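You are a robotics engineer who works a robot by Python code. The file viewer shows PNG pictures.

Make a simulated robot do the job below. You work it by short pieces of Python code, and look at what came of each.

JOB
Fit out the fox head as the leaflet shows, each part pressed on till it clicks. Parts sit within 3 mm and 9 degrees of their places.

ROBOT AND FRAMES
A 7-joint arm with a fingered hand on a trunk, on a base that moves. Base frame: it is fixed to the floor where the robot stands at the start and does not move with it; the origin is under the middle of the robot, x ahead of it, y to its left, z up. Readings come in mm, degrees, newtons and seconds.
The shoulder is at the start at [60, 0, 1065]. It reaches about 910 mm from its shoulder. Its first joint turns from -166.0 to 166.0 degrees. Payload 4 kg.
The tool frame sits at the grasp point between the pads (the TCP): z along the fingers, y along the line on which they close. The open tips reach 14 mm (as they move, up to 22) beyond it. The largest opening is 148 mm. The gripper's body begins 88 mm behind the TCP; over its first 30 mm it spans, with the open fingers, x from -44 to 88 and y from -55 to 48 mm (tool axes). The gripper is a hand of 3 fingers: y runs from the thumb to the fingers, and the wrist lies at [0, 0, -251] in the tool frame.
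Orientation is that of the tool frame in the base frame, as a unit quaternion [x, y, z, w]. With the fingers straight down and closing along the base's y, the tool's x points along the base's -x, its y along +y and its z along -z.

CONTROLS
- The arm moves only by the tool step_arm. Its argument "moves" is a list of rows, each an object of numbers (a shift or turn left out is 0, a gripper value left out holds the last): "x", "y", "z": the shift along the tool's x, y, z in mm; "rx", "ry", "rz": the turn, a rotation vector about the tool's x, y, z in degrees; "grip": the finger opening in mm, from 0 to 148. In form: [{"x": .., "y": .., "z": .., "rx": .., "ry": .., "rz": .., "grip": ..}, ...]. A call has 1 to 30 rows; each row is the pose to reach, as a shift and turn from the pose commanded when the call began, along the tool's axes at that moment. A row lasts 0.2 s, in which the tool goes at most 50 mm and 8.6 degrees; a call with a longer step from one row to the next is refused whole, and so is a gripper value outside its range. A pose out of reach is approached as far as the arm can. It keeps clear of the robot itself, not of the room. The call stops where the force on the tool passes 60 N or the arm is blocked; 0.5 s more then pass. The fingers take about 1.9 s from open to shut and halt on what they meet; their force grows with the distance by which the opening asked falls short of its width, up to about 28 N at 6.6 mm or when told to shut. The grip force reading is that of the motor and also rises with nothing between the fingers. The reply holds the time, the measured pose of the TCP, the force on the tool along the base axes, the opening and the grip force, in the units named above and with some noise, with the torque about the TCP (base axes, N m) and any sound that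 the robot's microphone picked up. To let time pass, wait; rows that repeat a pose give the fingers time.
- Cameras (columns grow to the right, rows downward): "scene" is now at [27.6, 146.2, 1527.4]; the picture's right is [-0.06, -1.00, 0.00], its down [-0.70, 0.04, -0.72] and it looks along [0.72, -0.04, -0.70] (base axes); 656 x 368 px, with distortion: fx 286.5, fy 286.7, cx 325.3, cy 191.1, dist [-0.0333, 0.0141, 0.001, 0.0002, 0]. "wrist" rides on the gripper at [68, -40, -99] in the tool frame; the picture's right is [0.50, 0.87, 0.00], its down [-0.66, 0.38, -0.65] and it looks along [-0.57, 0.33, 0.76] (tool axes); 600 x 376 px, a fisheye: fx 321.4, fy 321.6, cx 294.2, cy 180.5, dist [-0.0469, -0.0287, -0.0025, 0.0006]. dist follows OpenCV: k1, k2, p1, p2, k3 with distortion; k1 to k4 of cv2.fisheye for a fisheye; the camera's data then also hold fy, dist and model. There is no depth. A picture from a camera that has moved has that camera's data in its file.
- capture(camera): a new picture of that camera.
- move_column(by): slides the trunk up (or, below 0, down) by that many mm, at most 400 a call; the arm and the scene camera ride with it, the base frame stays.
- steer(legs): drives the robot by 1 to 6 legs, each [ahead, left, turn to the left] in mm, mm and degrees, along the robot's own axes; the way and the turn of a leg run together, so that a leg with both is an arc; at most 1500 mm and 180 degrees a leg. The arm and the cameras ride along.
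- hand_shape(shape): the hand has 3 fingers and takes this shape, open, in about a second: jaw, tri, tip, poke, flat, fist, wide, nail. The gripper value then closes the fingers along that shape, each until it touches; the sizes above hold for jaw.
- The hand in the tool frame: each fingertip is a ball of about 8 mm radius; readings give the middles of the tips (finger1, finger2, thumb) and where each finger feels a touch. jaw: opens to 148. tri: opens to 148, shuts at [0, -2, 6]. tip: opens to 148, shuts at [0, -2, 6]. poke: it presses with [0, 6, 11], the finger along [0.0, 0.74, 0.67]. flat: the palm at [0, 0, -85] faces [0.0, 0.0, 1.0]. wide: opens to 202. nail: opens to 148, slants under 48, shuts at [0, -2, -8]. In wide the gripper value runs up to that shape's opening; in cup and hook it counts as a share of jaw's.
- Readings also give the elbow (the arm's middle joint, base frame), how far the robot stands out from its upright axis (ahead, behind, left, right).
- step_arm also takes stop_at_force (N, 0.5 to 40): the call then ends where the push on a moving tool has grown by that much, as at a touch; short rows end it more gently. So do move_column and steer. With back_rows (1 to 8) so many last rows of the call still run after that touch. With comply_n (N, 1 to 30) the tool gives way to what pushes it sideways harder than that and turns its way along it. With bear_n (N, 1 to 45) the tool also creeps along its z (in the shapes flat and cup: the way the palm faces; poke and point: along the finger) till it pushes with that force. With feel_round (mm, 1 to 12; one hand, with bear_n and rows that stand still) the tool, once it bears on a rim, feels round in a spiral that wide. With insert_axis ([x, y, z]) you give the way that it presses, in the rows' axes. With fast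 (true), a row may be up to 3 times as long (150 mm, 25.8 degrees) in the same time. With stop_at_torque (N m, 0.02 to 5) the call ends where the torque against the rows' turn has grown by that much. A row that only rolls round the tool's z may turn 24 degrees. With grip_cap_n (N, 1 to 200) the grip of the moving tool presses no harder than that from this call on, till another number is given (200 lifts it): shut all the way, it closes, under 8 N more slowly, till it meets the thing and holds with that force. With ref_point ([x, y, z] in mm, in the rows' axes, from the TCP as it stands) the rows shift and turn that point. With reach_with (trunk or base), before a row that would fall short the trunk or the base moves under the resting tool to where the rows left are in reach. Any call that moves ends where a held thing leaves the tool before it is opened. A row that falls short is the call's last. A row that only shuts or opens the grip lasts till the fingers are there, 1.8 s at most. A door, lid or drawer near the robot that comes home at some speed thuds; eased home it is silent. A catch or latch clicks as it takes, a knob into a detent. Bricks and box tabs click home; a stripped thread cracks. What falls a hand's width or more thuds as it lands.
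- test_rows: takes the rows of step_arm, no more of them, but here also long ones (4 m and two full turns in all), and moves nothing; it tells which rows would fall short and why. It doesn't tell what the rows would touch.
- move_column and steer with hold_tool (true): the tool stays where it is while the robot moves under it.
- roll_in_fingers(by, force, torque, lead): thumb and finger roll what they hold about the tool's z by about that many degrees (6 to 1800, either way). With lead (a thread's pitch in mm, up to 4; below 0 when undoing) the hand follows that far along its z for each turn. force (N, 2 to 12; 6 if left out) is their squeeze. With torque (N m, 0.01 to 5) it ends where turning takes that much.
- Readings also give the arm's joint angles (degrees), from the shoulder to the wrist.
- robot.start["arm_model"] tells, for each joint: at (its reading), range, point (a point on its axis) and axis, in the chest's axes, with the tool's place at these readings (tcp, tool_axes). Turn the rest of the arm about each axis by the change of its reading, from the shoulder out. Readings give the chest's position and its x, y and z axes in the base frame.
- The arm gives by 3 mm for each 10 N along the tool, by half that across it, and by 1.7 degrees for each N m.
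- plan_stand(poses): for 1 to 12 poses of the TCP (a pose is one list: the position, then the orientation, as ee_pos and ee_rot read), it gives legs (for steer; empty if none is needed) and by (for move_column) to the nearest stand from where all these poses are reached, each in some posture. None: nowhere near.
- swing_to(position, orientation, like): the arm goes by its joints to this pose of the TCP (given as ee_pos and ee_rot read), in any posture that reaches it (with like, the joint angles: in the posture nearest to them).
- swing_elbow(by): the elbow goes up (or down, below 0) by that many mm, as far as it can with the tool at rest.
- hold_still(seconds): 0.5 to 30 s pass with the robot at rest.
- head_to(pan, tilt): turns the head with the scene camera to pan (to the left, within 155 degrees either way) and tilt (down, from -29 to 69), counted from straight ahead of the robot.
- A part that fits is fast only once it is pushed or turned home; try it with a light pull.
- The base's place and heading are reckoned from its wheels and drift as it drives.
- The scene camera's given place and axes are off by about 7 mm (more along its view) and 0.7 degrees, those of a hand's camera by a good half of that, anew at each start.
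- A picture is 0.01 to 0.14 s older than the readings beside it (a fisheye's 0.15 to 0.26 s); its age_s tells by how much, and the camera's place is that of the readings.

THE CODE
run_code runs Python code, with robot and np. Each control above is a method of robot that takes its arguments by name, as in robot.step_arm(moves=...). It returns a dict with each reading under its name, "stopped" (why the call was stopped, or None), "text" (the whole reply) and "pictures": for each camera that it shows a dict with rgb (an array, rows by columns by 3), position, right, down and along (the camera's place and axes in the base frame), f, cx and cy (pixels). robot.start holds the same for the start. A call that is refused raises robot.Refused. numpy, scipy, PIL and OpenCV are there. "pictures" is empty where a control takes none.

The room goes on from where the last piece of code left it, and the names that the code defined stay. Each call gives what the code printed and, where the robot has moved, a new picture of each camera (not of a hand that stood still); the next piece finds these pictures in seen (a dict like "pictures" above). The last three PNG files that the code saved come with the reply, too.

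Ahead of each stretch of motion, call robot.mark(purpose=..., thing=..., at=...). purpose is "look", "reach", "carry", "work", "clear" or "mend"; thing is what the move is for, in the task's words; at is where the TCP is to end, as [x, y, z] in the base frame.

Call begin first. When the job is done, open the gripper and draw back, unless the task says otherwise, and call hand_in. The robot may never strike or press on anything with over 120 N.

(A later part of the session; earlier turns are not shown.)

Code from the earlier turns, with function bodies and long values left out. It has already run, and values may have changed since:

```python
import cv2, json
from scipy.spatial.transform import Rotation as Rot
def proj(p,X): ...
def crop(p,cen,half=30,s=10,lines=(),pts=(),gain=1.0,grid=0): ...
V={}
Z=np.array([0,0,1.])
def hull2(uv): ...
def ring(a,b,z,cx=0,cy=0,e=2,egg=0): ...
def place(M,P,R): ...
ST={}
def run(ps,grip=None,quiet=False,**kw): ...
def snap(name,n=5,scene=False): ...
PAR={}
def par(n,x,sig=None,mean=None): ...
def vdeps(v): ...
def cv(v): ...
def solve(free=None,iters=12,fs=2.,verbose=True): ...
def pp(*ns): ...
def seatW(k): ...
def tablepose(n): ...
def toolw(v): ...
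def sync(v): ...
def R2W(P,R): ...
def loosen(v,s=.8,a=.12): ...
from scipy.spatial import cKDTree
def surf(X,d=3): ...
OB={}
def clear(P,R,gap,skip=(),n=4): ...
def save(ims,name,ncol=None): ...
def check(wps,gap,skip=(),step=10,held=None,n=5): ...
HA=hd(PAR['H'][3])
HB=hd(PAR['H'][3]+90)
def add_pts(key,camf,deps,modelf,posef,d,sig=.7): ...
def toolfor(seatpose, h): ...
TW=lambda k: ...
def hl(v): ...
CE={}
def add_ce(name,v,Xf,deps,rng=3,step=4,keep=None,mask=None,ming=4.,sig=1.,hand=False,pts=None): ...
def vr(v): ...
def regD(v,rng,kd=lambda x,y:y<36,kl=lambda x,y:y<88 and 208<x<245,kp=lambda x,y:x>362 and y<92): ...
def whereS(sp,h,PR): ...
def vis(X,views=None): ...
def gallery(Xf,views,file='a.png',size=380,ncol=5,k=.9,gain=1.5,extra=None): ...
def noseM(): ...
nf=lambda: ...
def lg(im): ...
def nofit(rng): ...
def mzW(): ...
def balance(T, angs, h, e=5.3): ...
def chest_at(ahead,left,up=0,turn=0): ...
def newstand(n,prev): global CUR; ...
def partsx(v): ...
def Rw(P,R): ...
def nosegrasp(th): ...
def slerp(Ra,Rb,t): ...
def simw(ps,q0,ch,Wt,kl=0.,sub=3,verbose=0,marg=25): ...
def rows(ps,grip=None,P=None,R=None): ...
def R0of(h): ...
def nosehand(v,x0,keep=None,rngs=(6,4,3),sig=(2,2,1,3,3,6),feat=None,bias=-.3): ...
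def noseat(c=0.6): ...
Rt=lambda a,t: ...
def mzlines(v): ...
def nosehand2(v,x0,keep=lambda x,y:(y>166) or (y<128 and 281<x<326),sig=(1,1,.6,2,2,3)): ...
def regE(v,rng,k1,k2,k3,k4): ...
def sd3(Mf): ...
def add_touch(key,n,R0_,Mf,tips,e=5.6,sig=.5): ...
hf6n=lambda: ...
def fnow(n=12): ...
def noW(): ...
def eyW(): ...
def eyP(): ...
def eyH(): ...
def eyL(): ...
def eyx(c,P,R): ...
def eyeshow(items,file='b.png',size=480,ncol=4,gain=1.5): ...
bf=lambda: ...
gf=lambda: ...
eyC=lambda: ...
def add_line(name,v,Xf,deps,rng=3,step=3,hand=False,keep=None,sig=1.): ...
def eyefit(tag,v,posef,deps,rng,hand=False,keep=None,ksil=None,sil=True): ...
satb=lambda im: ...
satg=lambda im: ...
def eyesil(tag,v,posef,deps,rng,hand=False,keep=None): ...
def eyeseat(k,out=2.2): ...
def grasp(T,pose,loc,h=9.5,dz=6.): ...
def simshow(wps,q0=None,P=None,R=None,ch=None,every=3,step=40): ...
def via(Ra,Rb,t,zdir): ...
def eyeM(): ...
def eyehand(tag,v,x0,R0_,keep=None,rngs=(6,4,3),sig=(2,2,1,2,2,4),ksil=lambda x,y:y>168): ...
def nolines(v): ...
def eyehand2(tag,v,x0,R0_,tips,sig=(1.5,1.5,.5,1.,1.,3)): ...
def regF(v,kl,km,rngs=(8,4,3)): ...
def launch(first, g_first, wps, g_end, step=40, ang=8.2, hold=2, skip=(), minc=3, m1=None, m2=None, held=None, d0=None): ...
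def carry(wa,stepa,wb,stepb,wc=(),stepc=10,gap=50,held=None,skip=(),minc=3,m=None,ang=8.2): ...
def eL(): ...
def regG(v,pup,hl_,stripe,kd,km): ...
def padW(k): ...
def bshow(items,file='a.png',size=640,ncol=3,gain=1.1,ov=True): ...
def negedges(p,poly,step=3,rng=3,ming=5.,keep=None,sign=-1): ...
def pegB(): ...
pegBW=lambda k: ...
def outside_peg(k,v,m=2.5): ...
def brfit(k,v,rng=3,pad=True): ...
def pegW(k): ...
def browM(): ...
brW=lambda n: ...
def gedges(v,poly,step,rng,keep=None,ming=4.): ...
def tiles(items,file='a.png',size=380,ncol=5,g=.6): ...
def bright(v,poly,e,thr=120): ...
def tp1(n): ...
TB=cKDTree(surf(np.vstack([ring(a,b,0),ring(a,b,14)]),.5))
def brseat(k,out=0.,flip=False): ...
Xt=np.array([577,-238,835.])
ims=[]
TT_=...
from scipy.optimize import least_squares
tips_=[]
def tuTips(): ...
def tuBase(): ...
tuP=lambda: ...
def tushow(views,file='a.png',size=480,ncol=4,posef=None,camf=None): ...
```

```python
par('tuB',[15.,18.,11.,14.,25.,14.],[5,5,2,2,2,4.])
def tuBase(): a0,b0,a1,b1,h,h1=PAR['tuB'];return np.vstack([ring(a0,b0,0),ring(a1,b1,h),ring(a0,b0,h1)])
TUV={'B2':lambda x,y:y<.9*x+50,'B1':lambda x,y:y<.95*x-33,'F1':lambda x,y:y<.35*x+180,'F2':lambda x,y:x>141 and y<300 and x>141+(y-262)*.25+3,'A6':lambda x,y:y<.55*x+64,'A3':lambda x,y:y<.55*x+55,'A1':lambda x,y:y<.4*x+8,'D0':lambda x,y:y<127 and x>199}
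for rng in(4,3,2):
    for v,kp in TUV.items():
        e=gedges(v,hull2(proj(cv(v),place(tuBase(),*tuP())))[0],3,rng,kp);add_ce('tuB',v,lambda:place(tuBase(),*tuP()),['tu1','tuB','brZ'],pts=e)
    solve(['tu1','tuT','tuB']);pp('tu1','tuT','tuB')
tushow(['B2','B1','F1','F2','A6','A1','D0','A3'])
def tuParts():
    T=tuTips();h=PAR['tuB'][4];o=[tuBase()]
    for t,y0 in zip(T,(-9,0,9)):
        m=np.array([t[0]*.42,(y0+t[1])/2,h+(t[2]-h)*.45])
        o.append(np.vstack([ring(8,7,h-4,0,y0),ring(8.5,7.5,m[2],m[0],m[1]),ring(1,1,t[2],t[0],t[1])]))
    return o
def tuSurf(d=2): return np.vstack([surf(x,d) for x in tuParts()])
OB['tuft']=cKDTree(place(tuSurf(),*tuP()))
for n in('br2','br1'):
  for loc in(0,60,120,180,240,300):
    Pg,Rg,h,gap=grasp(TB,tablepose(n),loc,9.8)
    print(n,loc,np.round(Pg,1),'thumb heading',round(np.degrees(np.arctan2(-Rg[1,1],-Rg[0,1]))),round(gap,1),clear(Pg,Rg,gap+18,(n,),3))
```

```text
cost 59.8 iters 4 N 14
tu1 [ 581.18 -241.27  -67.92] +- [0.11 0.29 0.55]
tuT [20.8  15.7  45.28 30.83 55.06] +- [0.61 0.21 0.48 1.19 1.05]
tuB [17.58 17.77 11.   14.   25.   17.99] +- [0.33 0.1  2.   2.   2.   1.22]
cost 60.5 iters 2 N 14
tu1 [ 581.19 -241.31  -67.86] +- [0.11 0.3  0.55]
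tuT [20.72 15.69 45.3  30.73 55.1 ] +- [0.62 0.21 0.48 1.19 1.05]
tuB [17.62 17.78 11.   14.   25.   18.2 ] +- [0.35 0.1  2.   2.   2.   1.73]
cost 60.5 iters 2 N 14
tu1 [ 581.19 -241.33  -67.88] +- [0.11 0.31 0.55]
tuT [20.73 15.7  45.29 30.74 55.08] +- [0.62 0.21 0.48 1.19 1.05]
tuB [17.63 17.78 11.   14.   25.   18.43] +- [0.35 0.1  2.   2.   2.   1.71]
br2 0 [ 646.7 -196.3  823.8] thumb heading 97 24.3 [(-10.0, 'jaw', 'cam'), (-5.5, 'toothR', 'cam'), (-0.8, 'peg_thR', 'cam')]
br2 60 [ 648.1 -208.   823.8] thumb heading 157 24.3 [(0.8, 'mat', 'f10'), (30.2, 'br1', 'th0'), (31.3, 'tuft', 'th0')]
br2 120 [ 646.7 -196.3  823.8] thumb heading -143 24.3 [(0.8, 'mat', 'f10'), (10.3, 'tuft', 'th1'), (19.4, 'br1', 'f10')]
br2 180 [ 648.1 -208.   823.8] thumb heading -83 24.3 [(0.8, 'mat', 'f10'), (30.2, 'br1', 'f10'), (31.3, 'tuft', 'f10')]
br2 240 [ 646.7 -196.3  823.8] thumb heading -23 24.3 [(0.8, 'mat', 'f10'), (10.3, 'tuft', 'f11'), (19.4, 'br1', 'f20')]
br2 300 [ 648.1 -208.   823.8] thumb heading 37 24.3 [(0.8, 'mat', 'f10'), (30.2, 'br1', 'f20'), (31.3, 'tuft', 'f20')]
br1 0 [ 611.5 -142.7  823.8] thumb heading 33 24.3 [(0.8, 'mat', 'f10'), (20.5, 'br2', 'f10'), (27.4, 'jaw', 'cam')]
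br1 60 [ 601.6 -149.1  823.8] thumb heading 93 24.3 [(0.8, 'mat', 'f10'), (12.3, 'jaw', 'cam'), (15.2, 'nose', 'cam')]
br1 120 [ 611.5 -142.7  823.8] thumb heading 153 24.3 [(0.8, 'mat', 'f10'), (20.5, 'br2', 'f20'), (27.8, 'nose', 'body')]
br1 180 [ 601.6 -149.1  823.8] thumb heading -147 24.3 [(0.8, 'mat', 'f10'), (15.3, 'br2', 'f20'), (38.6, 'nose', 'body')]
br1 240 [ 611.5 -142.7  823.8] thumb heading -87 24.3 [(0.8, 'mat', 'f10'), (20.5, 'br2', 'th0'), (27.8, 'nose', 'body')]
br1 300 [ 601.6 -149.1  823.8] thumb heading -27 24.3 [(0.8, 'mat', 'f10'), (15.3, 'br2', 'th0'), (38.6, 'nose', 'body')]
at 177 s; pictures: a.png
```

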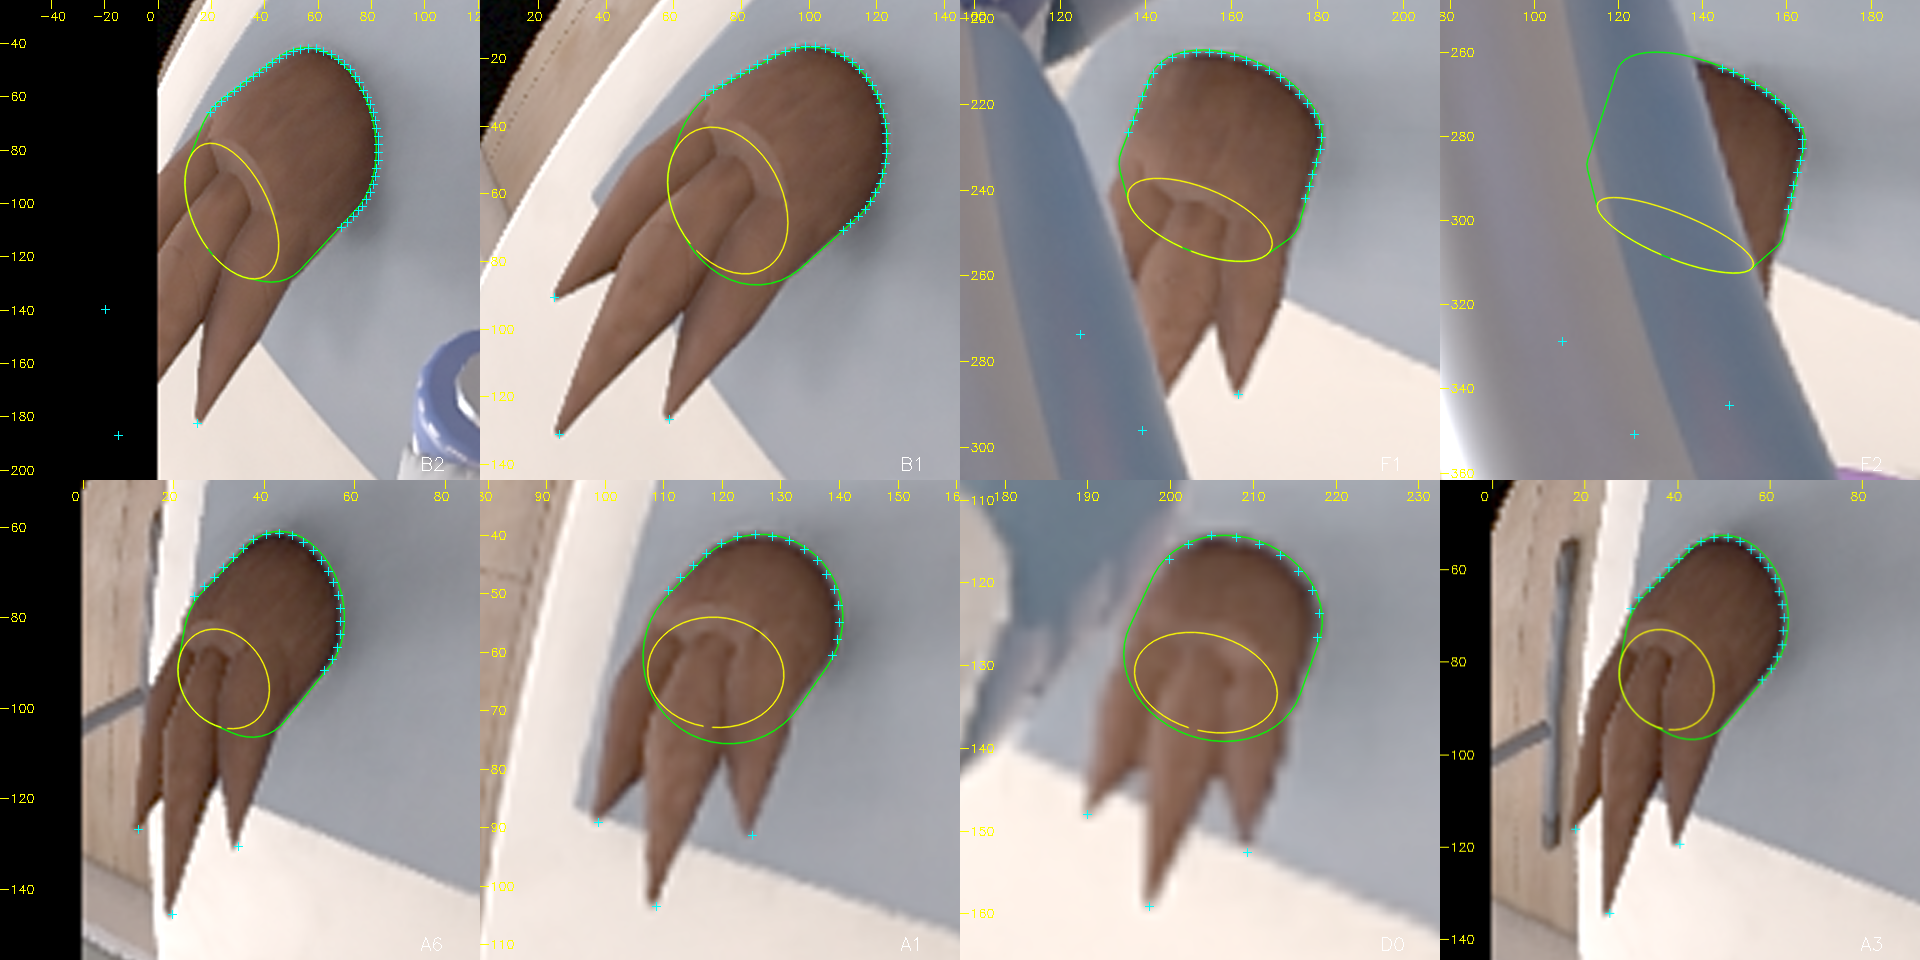

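```python
Pg,Rg,hB2,gapB=grasp(TB,tablepose('br2'),60,9.8)
Pn,Rn=R2W(ST['P'],ST['R'])
first=[(Pn-HA*d,Rn) for d in(0,5,14,26)]
wps=[(Pn-HA*55-HB*22-Z*8,slerp(Rn,Rg,.2)),(np.array([665,-222,935.]),slerp(Rn,Rg,.75)),(Pg+Z*70,Rg),(Pg+Z*42,Rg)]
check([Rw(*x) for x in first[1:]+wps],60)
q=simshow([Rw(*x) for x in first[1:]+wps+[(Pg,Rg)]])
Pi,Ri=toolfor(brseat('brR'),hB2);N=seatW('brR')[1][:,2]
w2=[(Pg+Z*60,Rg),(np.array([690,-215,1010.]),slerp(Rg,Ri,.6)),(Pi+N*55,Ri),(Pi,Ri)]
q=simshow([Rw(*x) for x in w2],q,*Rw(Pg,Rg))
```

```text
40 [(5.2, 'eyeR', 'f10', 0), (9.5, 'nose', 'th0', 13), (12.3, 'muzzle', 'th0', 11), (14.2, 'eyeL', 'th0', 0), (16.3, 'skull', 'f20', 0)]
    0 [ 749. -157. 1015.] [ -75.  -65. -126.   95.   73.   42.  -56.] [ 250.  -85. 1191.] 
    3 [ 718. -183. 1002.] [ -81.  -56. -135.   82.   45.   50.  -33.] [ 275.  -65. 1231.] 
    6 [ 695. -200.  973.] [ -87.  -55. -139.   70.   20.   58.  -21.] [ 307.  -58. 1235.] 
    9 [ 671. -217.  943.] [ -94.  -57. -140.   61.   -4.   67.  -14.] [ 341.  -54. 1228.] 
    12 [ 654. -213.  908.] [-101.  -57. -140.   62.  -26.   69.   -9.] [ 372.  -42. 1228.] 
    15 [ 648. -208.  824.] [-102.  -63. -139.   67.  -41.   64.   -3.] [ 388.  -53. 1193.] 
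    0 [ 649. -208.  863.] [-101.  -61. -136.   66.  -41.   68.   -3.] [ 382.  -48. 1208.] 
    3 [ 676. -213.  967.] [ -90.  -56. -123.   66.  -30.   66.  -13.] [ 328.  -52. 1238.] 
    6 [ 720. -189. 1064.] [ -84.  -55. -113.   66.  -17.   61.  -19.] [ 298.  -50. 1250.] 
    9 [ 789. -153. 1079.] [ -88.  -57. -110.   67.  -14.   52.  -19.] [ 321.  -53. 1238.]
at 177 s; pictures: none, as the robot has not moved
```

```python
first=[(Pn,Rn),(Pn-HA*4,Rn),(Pn-HA*13,Rn),(Pn-HA*26,Rn)]
r=launch(first,62,wps,44,step=40,minc=.5,skip=('eyeR',),m1=dict(purpose='clear',thing='green eye',at=Rw(*first[-1])[0].tolist()),m2=dict(purpose='reach',thing='cream brow',at=Rw(Pg,Rg)[0].tolist()))
snap('H1',5,True)
```

```text
4 16 clear [(6.3, 'skull', 'f20'), (10.3, 'skull', 'f20'), (11.4, 'nose', 'th0')]
end [-101.  -60. -136.   66.  -40.   68.   -3.] [ 381.  -47. 1211.]
every row is in reach
{'stopped': None, 'ee_pos': [651.5, -208.1, 864.5], 'ee_rot': [0.835, 0.55, 0.001, 0.002], 'ft_force': [0.6, 0.2, -0.8], 'ft_torque': [0.0, -0.02, -0.01], 'finger_gap': 44.5, 'gripper_force': 0.1, 'joint angles': [-99.6, -62.8, -130.5, 65.0, -45.8, 70.5, -1.2], 'elbow': [374.4, -52.4, 1197.5]}
['mean force: [-0.16, -0.11, -0.61]', "joints allow a turn about the tool's z of: [180.0, -180.0]"]
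err [ 3.33  0.43 -1.8 ] [-0.12 -0.18 -0.02] tips [[25.5, 15.5, 5.7], [-24.9, 15.1, 5.8], [1.0, -30.2, 6.2]]
elbow [ 376.23  -55.35 1197.7 ] [(99, 'eyeR', 'fore'), (102, 'peg_brR', 'fore')]
at 182 s; pictures: scene, wrist
```

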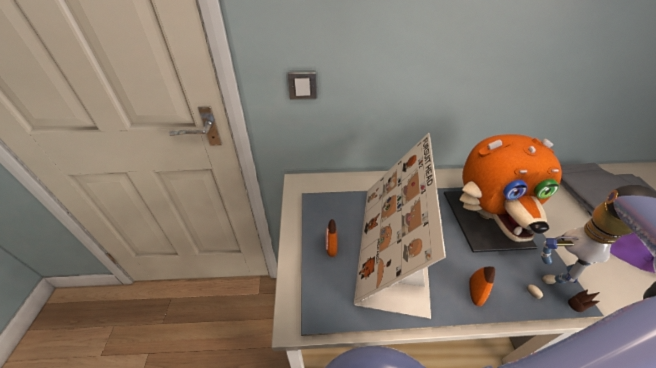

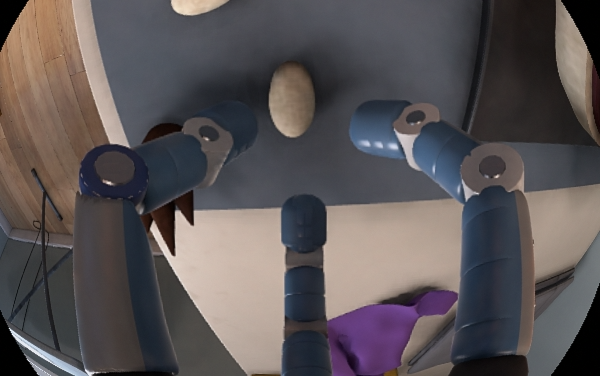

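```python
loosen('H1',3,.25)
def partsL(c): return [hull2(proj(c,brW(n)))[0] for n in ('br1','br2')]+[hull2(proj(c,place(tuBase(),*tuP())))[0]]
def show1(v,cen=(300,188),half=(190,188),s=5,g=.6,L=(),pts=()):
    p=dict(V[v]['p']);p['rgbf']=255*(np.maximum(p['rgbf'],0)/255)**g
    Ls=[hull2(proj(c(),X()))[0] for (a,k),(c,X,e) in CE.items() if a==v];E=[e for (a,k),(c,X,e) in CE.items() if a==v]+([np.array(pts)] if len(pts) else [])
    return crop(p,cen,half,s,Ls+list(L),np.vstack(E) if E else (),1.,20)
save([show1('H1',(250,135),(150,135),6,L=partsL(cv('H1')),pts=proj(cv('H1'),place(tuTips(),*tuP())))],'a.png')
```

```text
at 182 s; pictures: a.png
```

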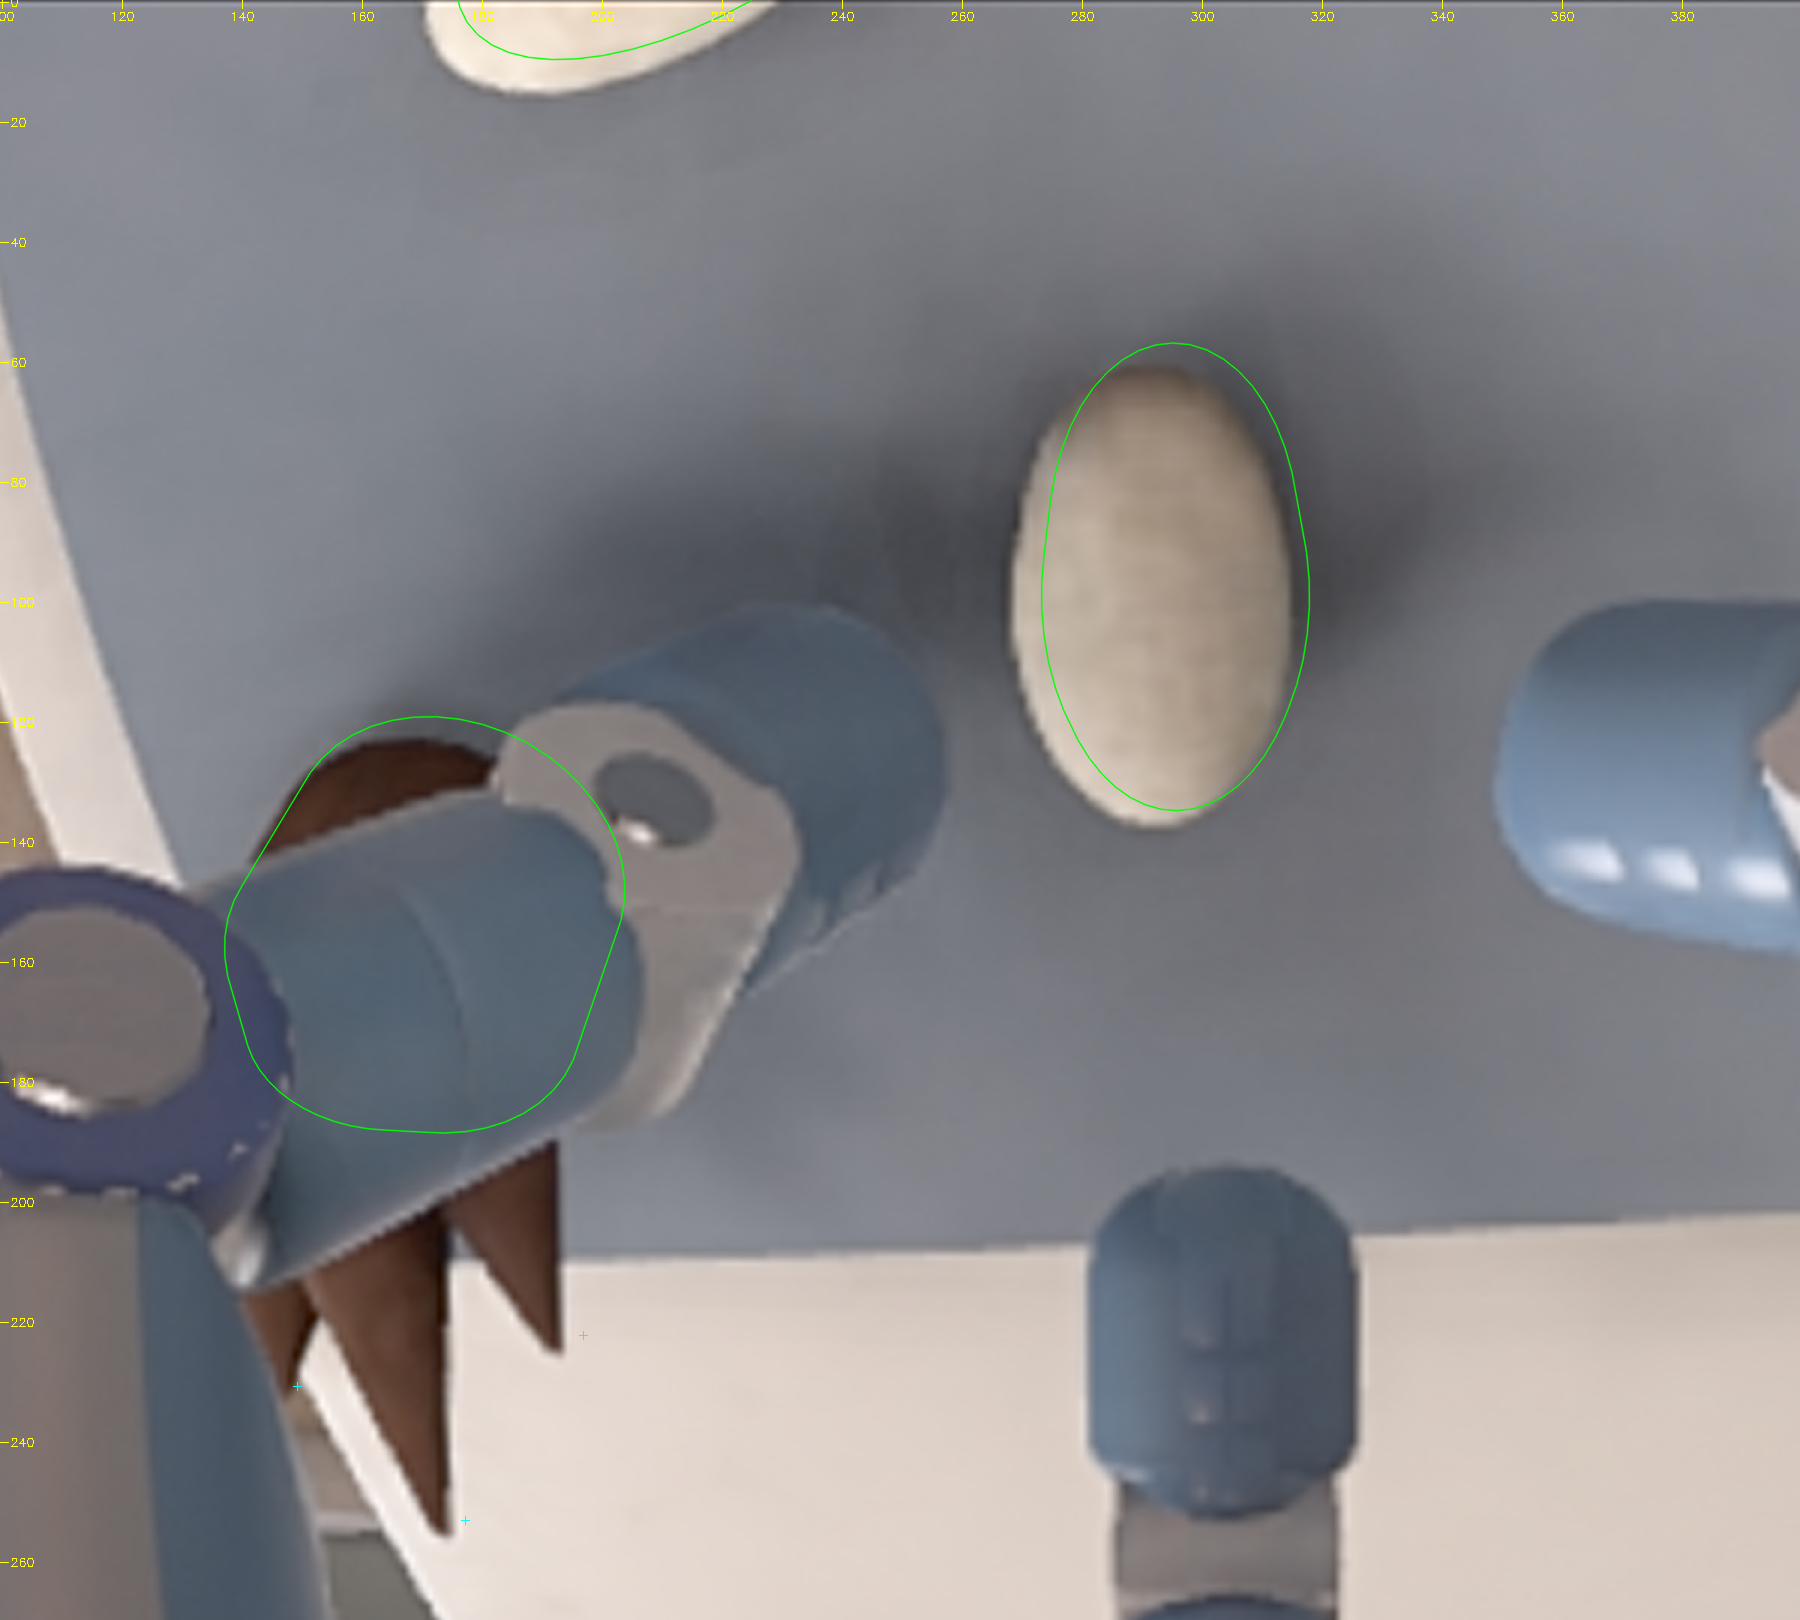

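```python
add_pts('tuT_H1',lambda:cv('H1'),vdeps('H1')+['tu1','tuT'],tuTips,tuP,{1:(173.7,255.4),2:(192.6,225.)},.7)
solve(['vH1'],verbose=False)
for rng in(4,2.5):
    for n in('br1','br2'):
        add_ce(n,'H1',(lambda n=n:brW(n)),[n,'brS','brZ'],pts=gedges('H1',hull2(proj(cv('H1'),brW(n)))[0],3,rng))
    add_ce('tuB','H1',lambda:place(tuBase(),*tuP()),['tu1','tuB','brZ'],pts=gedges('H1',hull2(proj(cv('H1'),place(tuBase(),*tuP())))[0],3,rng,lambda x,y:x<180 and y<138))
    solve(['vH1','br2','tu1','tuT','tuB'])
pp('vH1','br2','tu1','tuT','tuB');vr('H1')
save([show1('H1',(250,135),(150,135),6,pts=proj(cv('H1'),place(tuTips(),*tuP())))],'a.png')
Pg,Rg,hB2,gapB=grasp(TB,tablepose('br2'),60,9.8);print(toolw('H1')[0],Pg,np.degrees(Rot.from_matrix(toolw('H1')[1]@Rg.T).as_rotvec()))
```

```text
cost 159.3 iters 4 N 23
cost 163.5 iters 4 N 23
vH1 [ 1.68 -2.1  -1.59 -0.17  0.14  0.09] +- [0.58 0.62 0.33 0.21 0.2  0.14]
br2 [ 647.48 -202.15   98.08] +- [0.08 0.13 0.51]
tu1 [ 581.19 -241.38  -67.51] +- [0.11 0.3  0.53]
tuT [20.18 15.57 45.77 29.72 55.93] +- [0.52 0.19 0.4  0.73 0.59]
tuB [17.73 17.78 11.   14.   25.   18.38] +- [0.34 0.1  2.   2.   2.   1.65]
{'tuT_H1': 0.5, 'ce_br1_H1': 0.3, 'ce_br2_H1': 1.1, 'ce_tuB_H1': 0.4}
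[ 652.74 -205.01  864.28] [ 648.31 -207.99  823.8 ] [-0.25 -0.34 -1.2 ]
at 182 s; pictures: a.png
```

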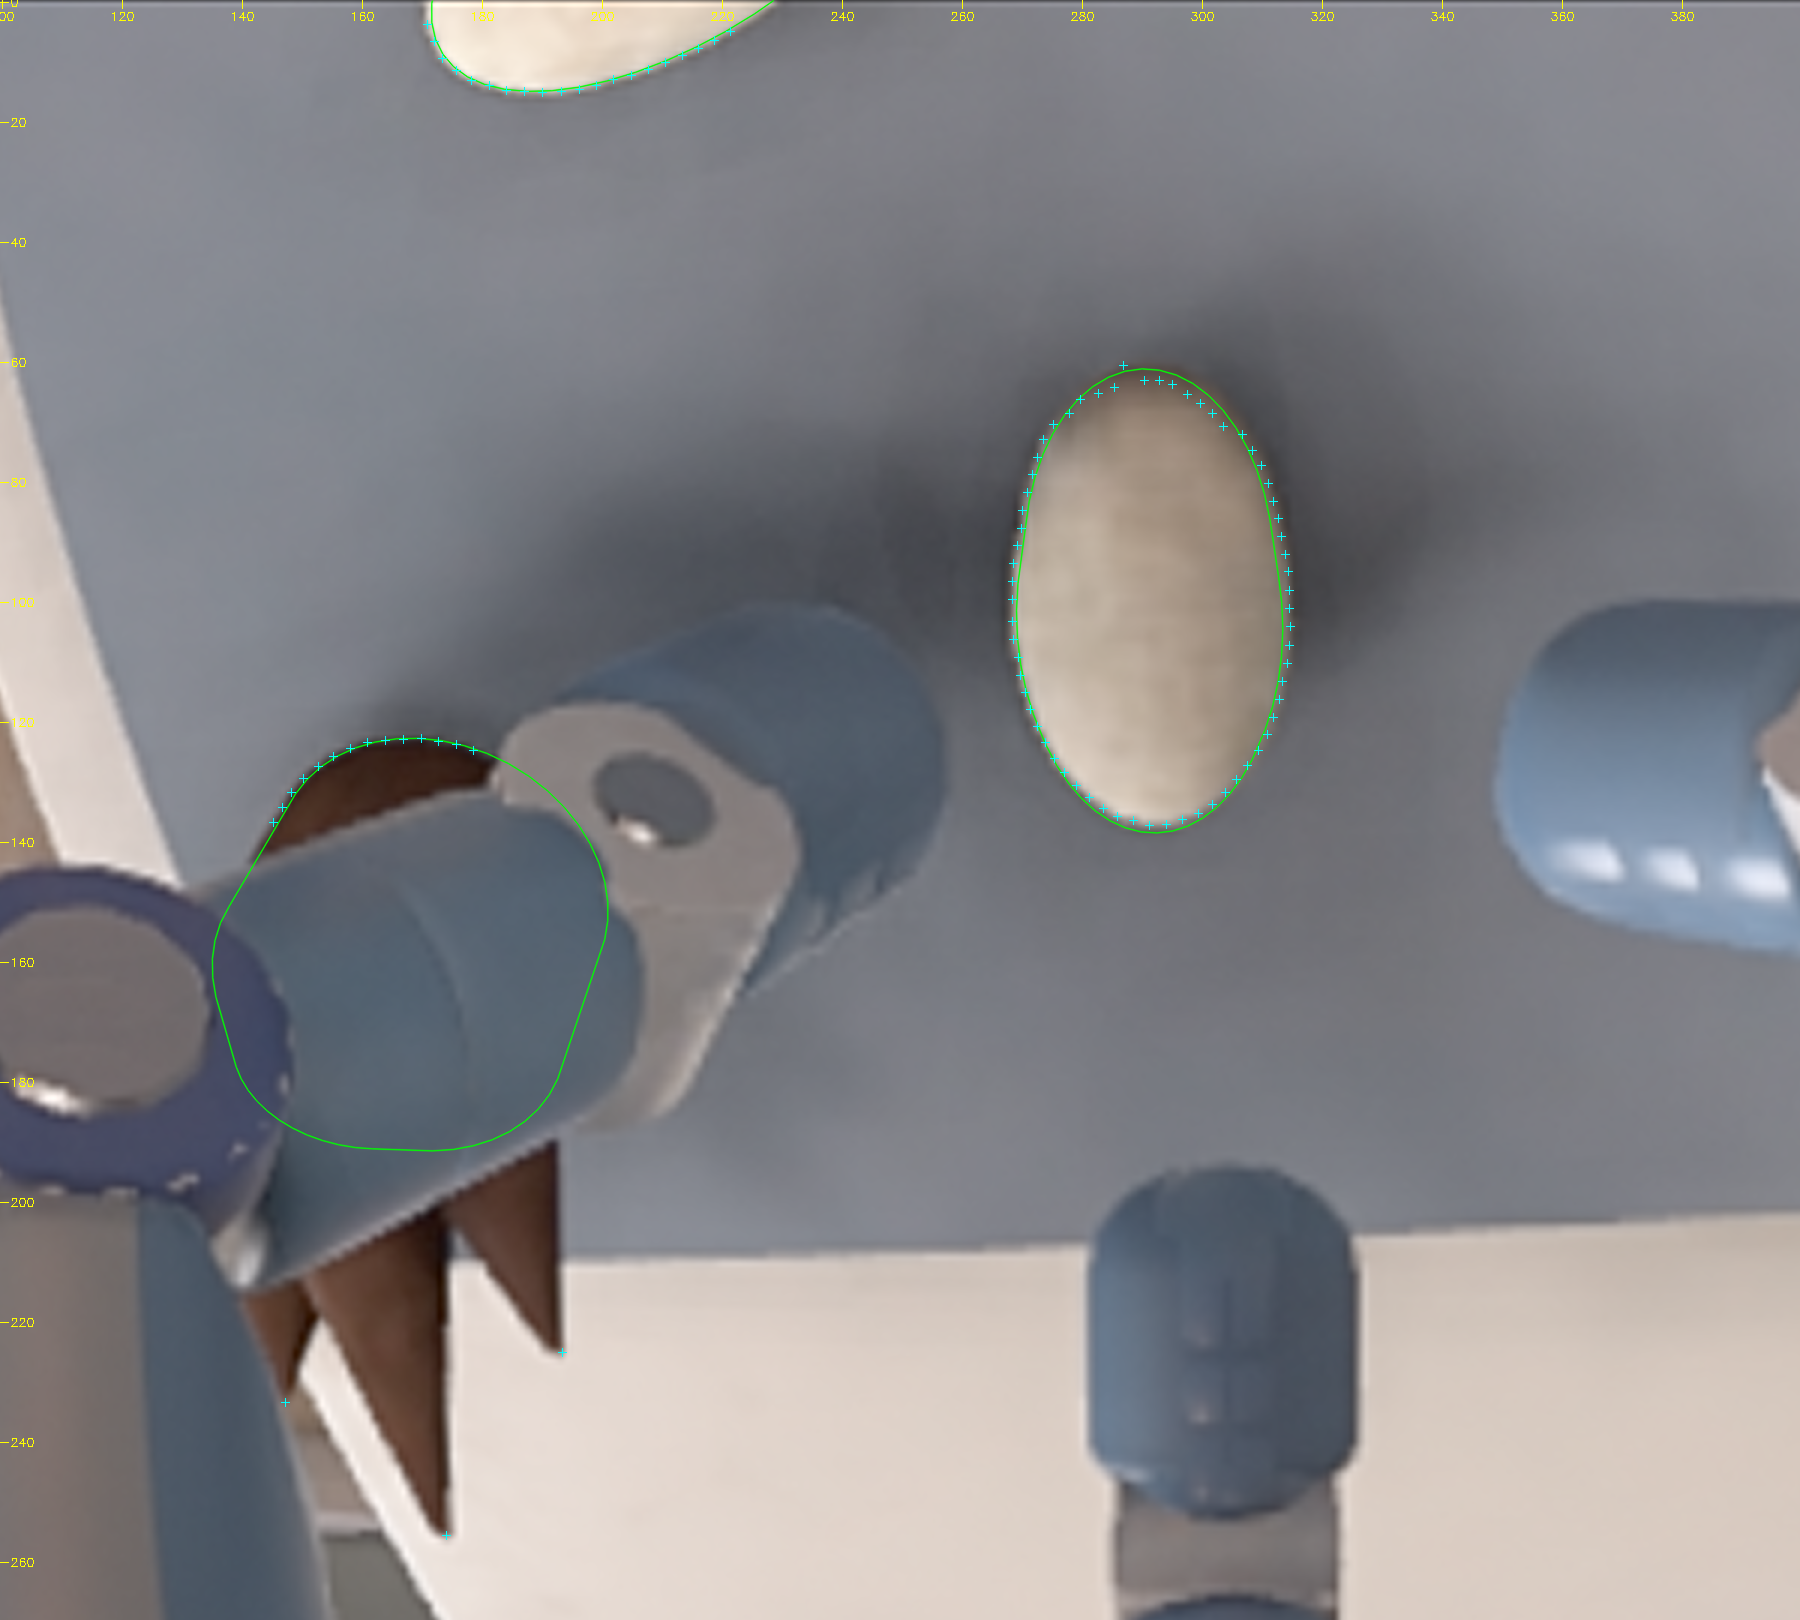

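```python
add_ce('br2','H1',lambda:brW('br2'),['br2','brS','brZ'],pts=np.vstack([gedges('H1',hull2(proj(cv('H1'),brW('br2')))[0],3,2.5,lambda x,y:y>78),[[290,60.3],[283,62.5],[297,61.7]]]))
solve(['vH1','br2','br1','brS','brZ']);pp('vH1','br2','brS','brZ')
a,b=PAR['brS'][:2];TB=cKDTree(surf(np.vstack([ring(a,b,0),ring(a,b,14)]),.5))
Pg,Rg,hB2,gapB=grasp(TB,tablepose('br2'),60,10.2);print(Pg,gapB)
sync('H1')
robot.mark(purpose='reach',thing='cream brow',at=Rw(Pg,Rg)[0].tolist())
ps=[Rw(Pg+Z*d,Rg) for d in(28,17,9,4,1,0,0,0)]
r=run(ps,[44,43,42,41,40,40,40,40])
snap('H2',4)
```

```text
cost 213.3 iters 5 N 18
vH1 [ 2.02 -2.17 -1.24 -0.23 -0.01  0.13] +- [0.57 0.61 0.32 0.21 0.2  0.13]
br2 [ 647.51 -202.     97.19] +- [0.09 0.15 0.58]
brS [18.86 10.74 10.35 18.15  0.99] +- [0.07 0.06 0.32 0.22 0.  ]
brZ [-0.58] +- [0.09]
[ 648.24 -207.76  824.2 ] 24.663276365530848
{'stopped': None, 'ee_pos': [646.4, -210.3, 826.2], 'ee_rot': [0.833, 0.554, 0.003, -0.002], 'ft_force': [0.7, -0.3, -0.3], 'ft_torque': [0.01, 0.01, 0.01], 'finger_gap': 40.7, 'gripper_force': 0.0, 'joint angles': [-99.1, -66.1, -131.5, 65.9, -47.4, 67.2, -1.5], 'elbow': [377.8, -61.3, 1181.3]}
['mean force: [0.28, 0.1, -0.09]', "joints allow a turn about the tool's z of: [180.0, -180.0]"]
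err [-2.82 -2.76  2.27] [ 0.44 -0.2   0.07] tips [[22.9, 14.1, 5.2], [-23.9, 13.9, 5.6], [-0.6, -28.1, 6.2]]
at 184 s; pictures: scene, wrist
```

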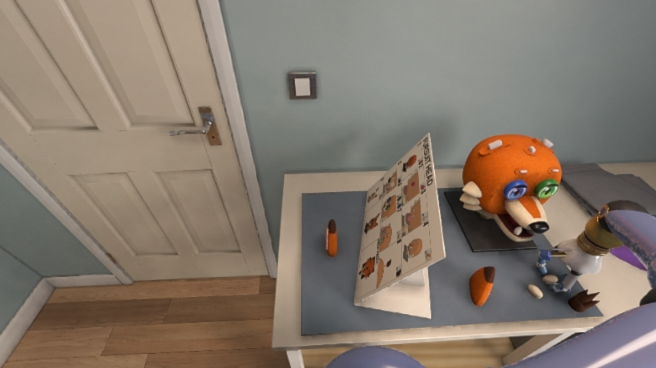

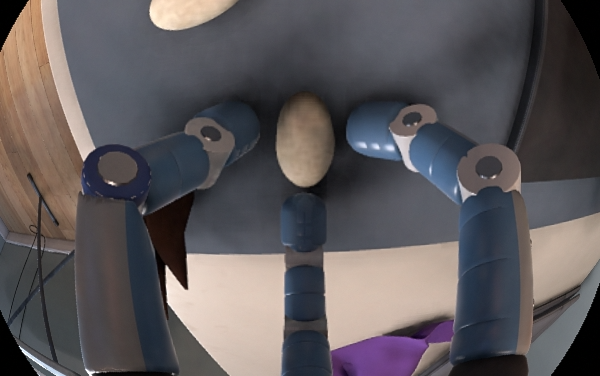

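```python
def regT(v,prev=None,names=('br1','br2'),keeps={},free=(),rngs=(6,4,2.5)):
    for rng in rngs:
        for n in names:
            poly=hull2(proj(cv(v),brW(n)))[0];y0=poly[:,1].min();hh=np.ptp(poly[:,1])
            kp=keeps.get(n,lambda x,y:y>y0+.22*hh)
            add_ce(n,v,(lambda n=n:brW(n)),[n,'brS','brZ'],pts=gedges(v,poly,3,rng,kp))
        solve(['v'+v]+list(free),verbose=False)
    pp('v'+v,*free);vr(v)
loosen('H2',3,.25);PAR['vH2'][:3]=[2,1,-1]
save([show1('H2',(250,150),(150,150),6,L=partsL(cv('H2')),pts=proj(cv('H2'),place(tuTips(),*tuP())))],'b.png')
add_pts('tuT_H2',lambda:cv('H2'),vdeps('H2')+['tu1','tuT'],tuTips,tuP,{2:(187,289.3)},1.)
regT('H2')
save([show1('H2',(250,150),(150,150),6,pts=proj(cv('H2'),place(tuTips(),*tuP())))],'a.png')
print(toolw('H2')[0],Pg,np.degrees(Rot.from_matrix(toolw('H2')[1]@Rg.T).as_rotvec()))
```

```text
vH2 [ 2.32 -2.2  -1.55  0.06  0.31 -0.19] +- [0.47 0.47 0.16 0.21 0.21 0.14]
{'tuT_H2': 1.0, 'ce_br1_H2': 0.3, 'ce_br2_H2': 0.8}
[ 648.03 -207.37  826.16] [ 648.24 -207.76  824.2 ] [ 0.52 -0.3   0.43]
at 184 s; pictures: b.png, a.png
```

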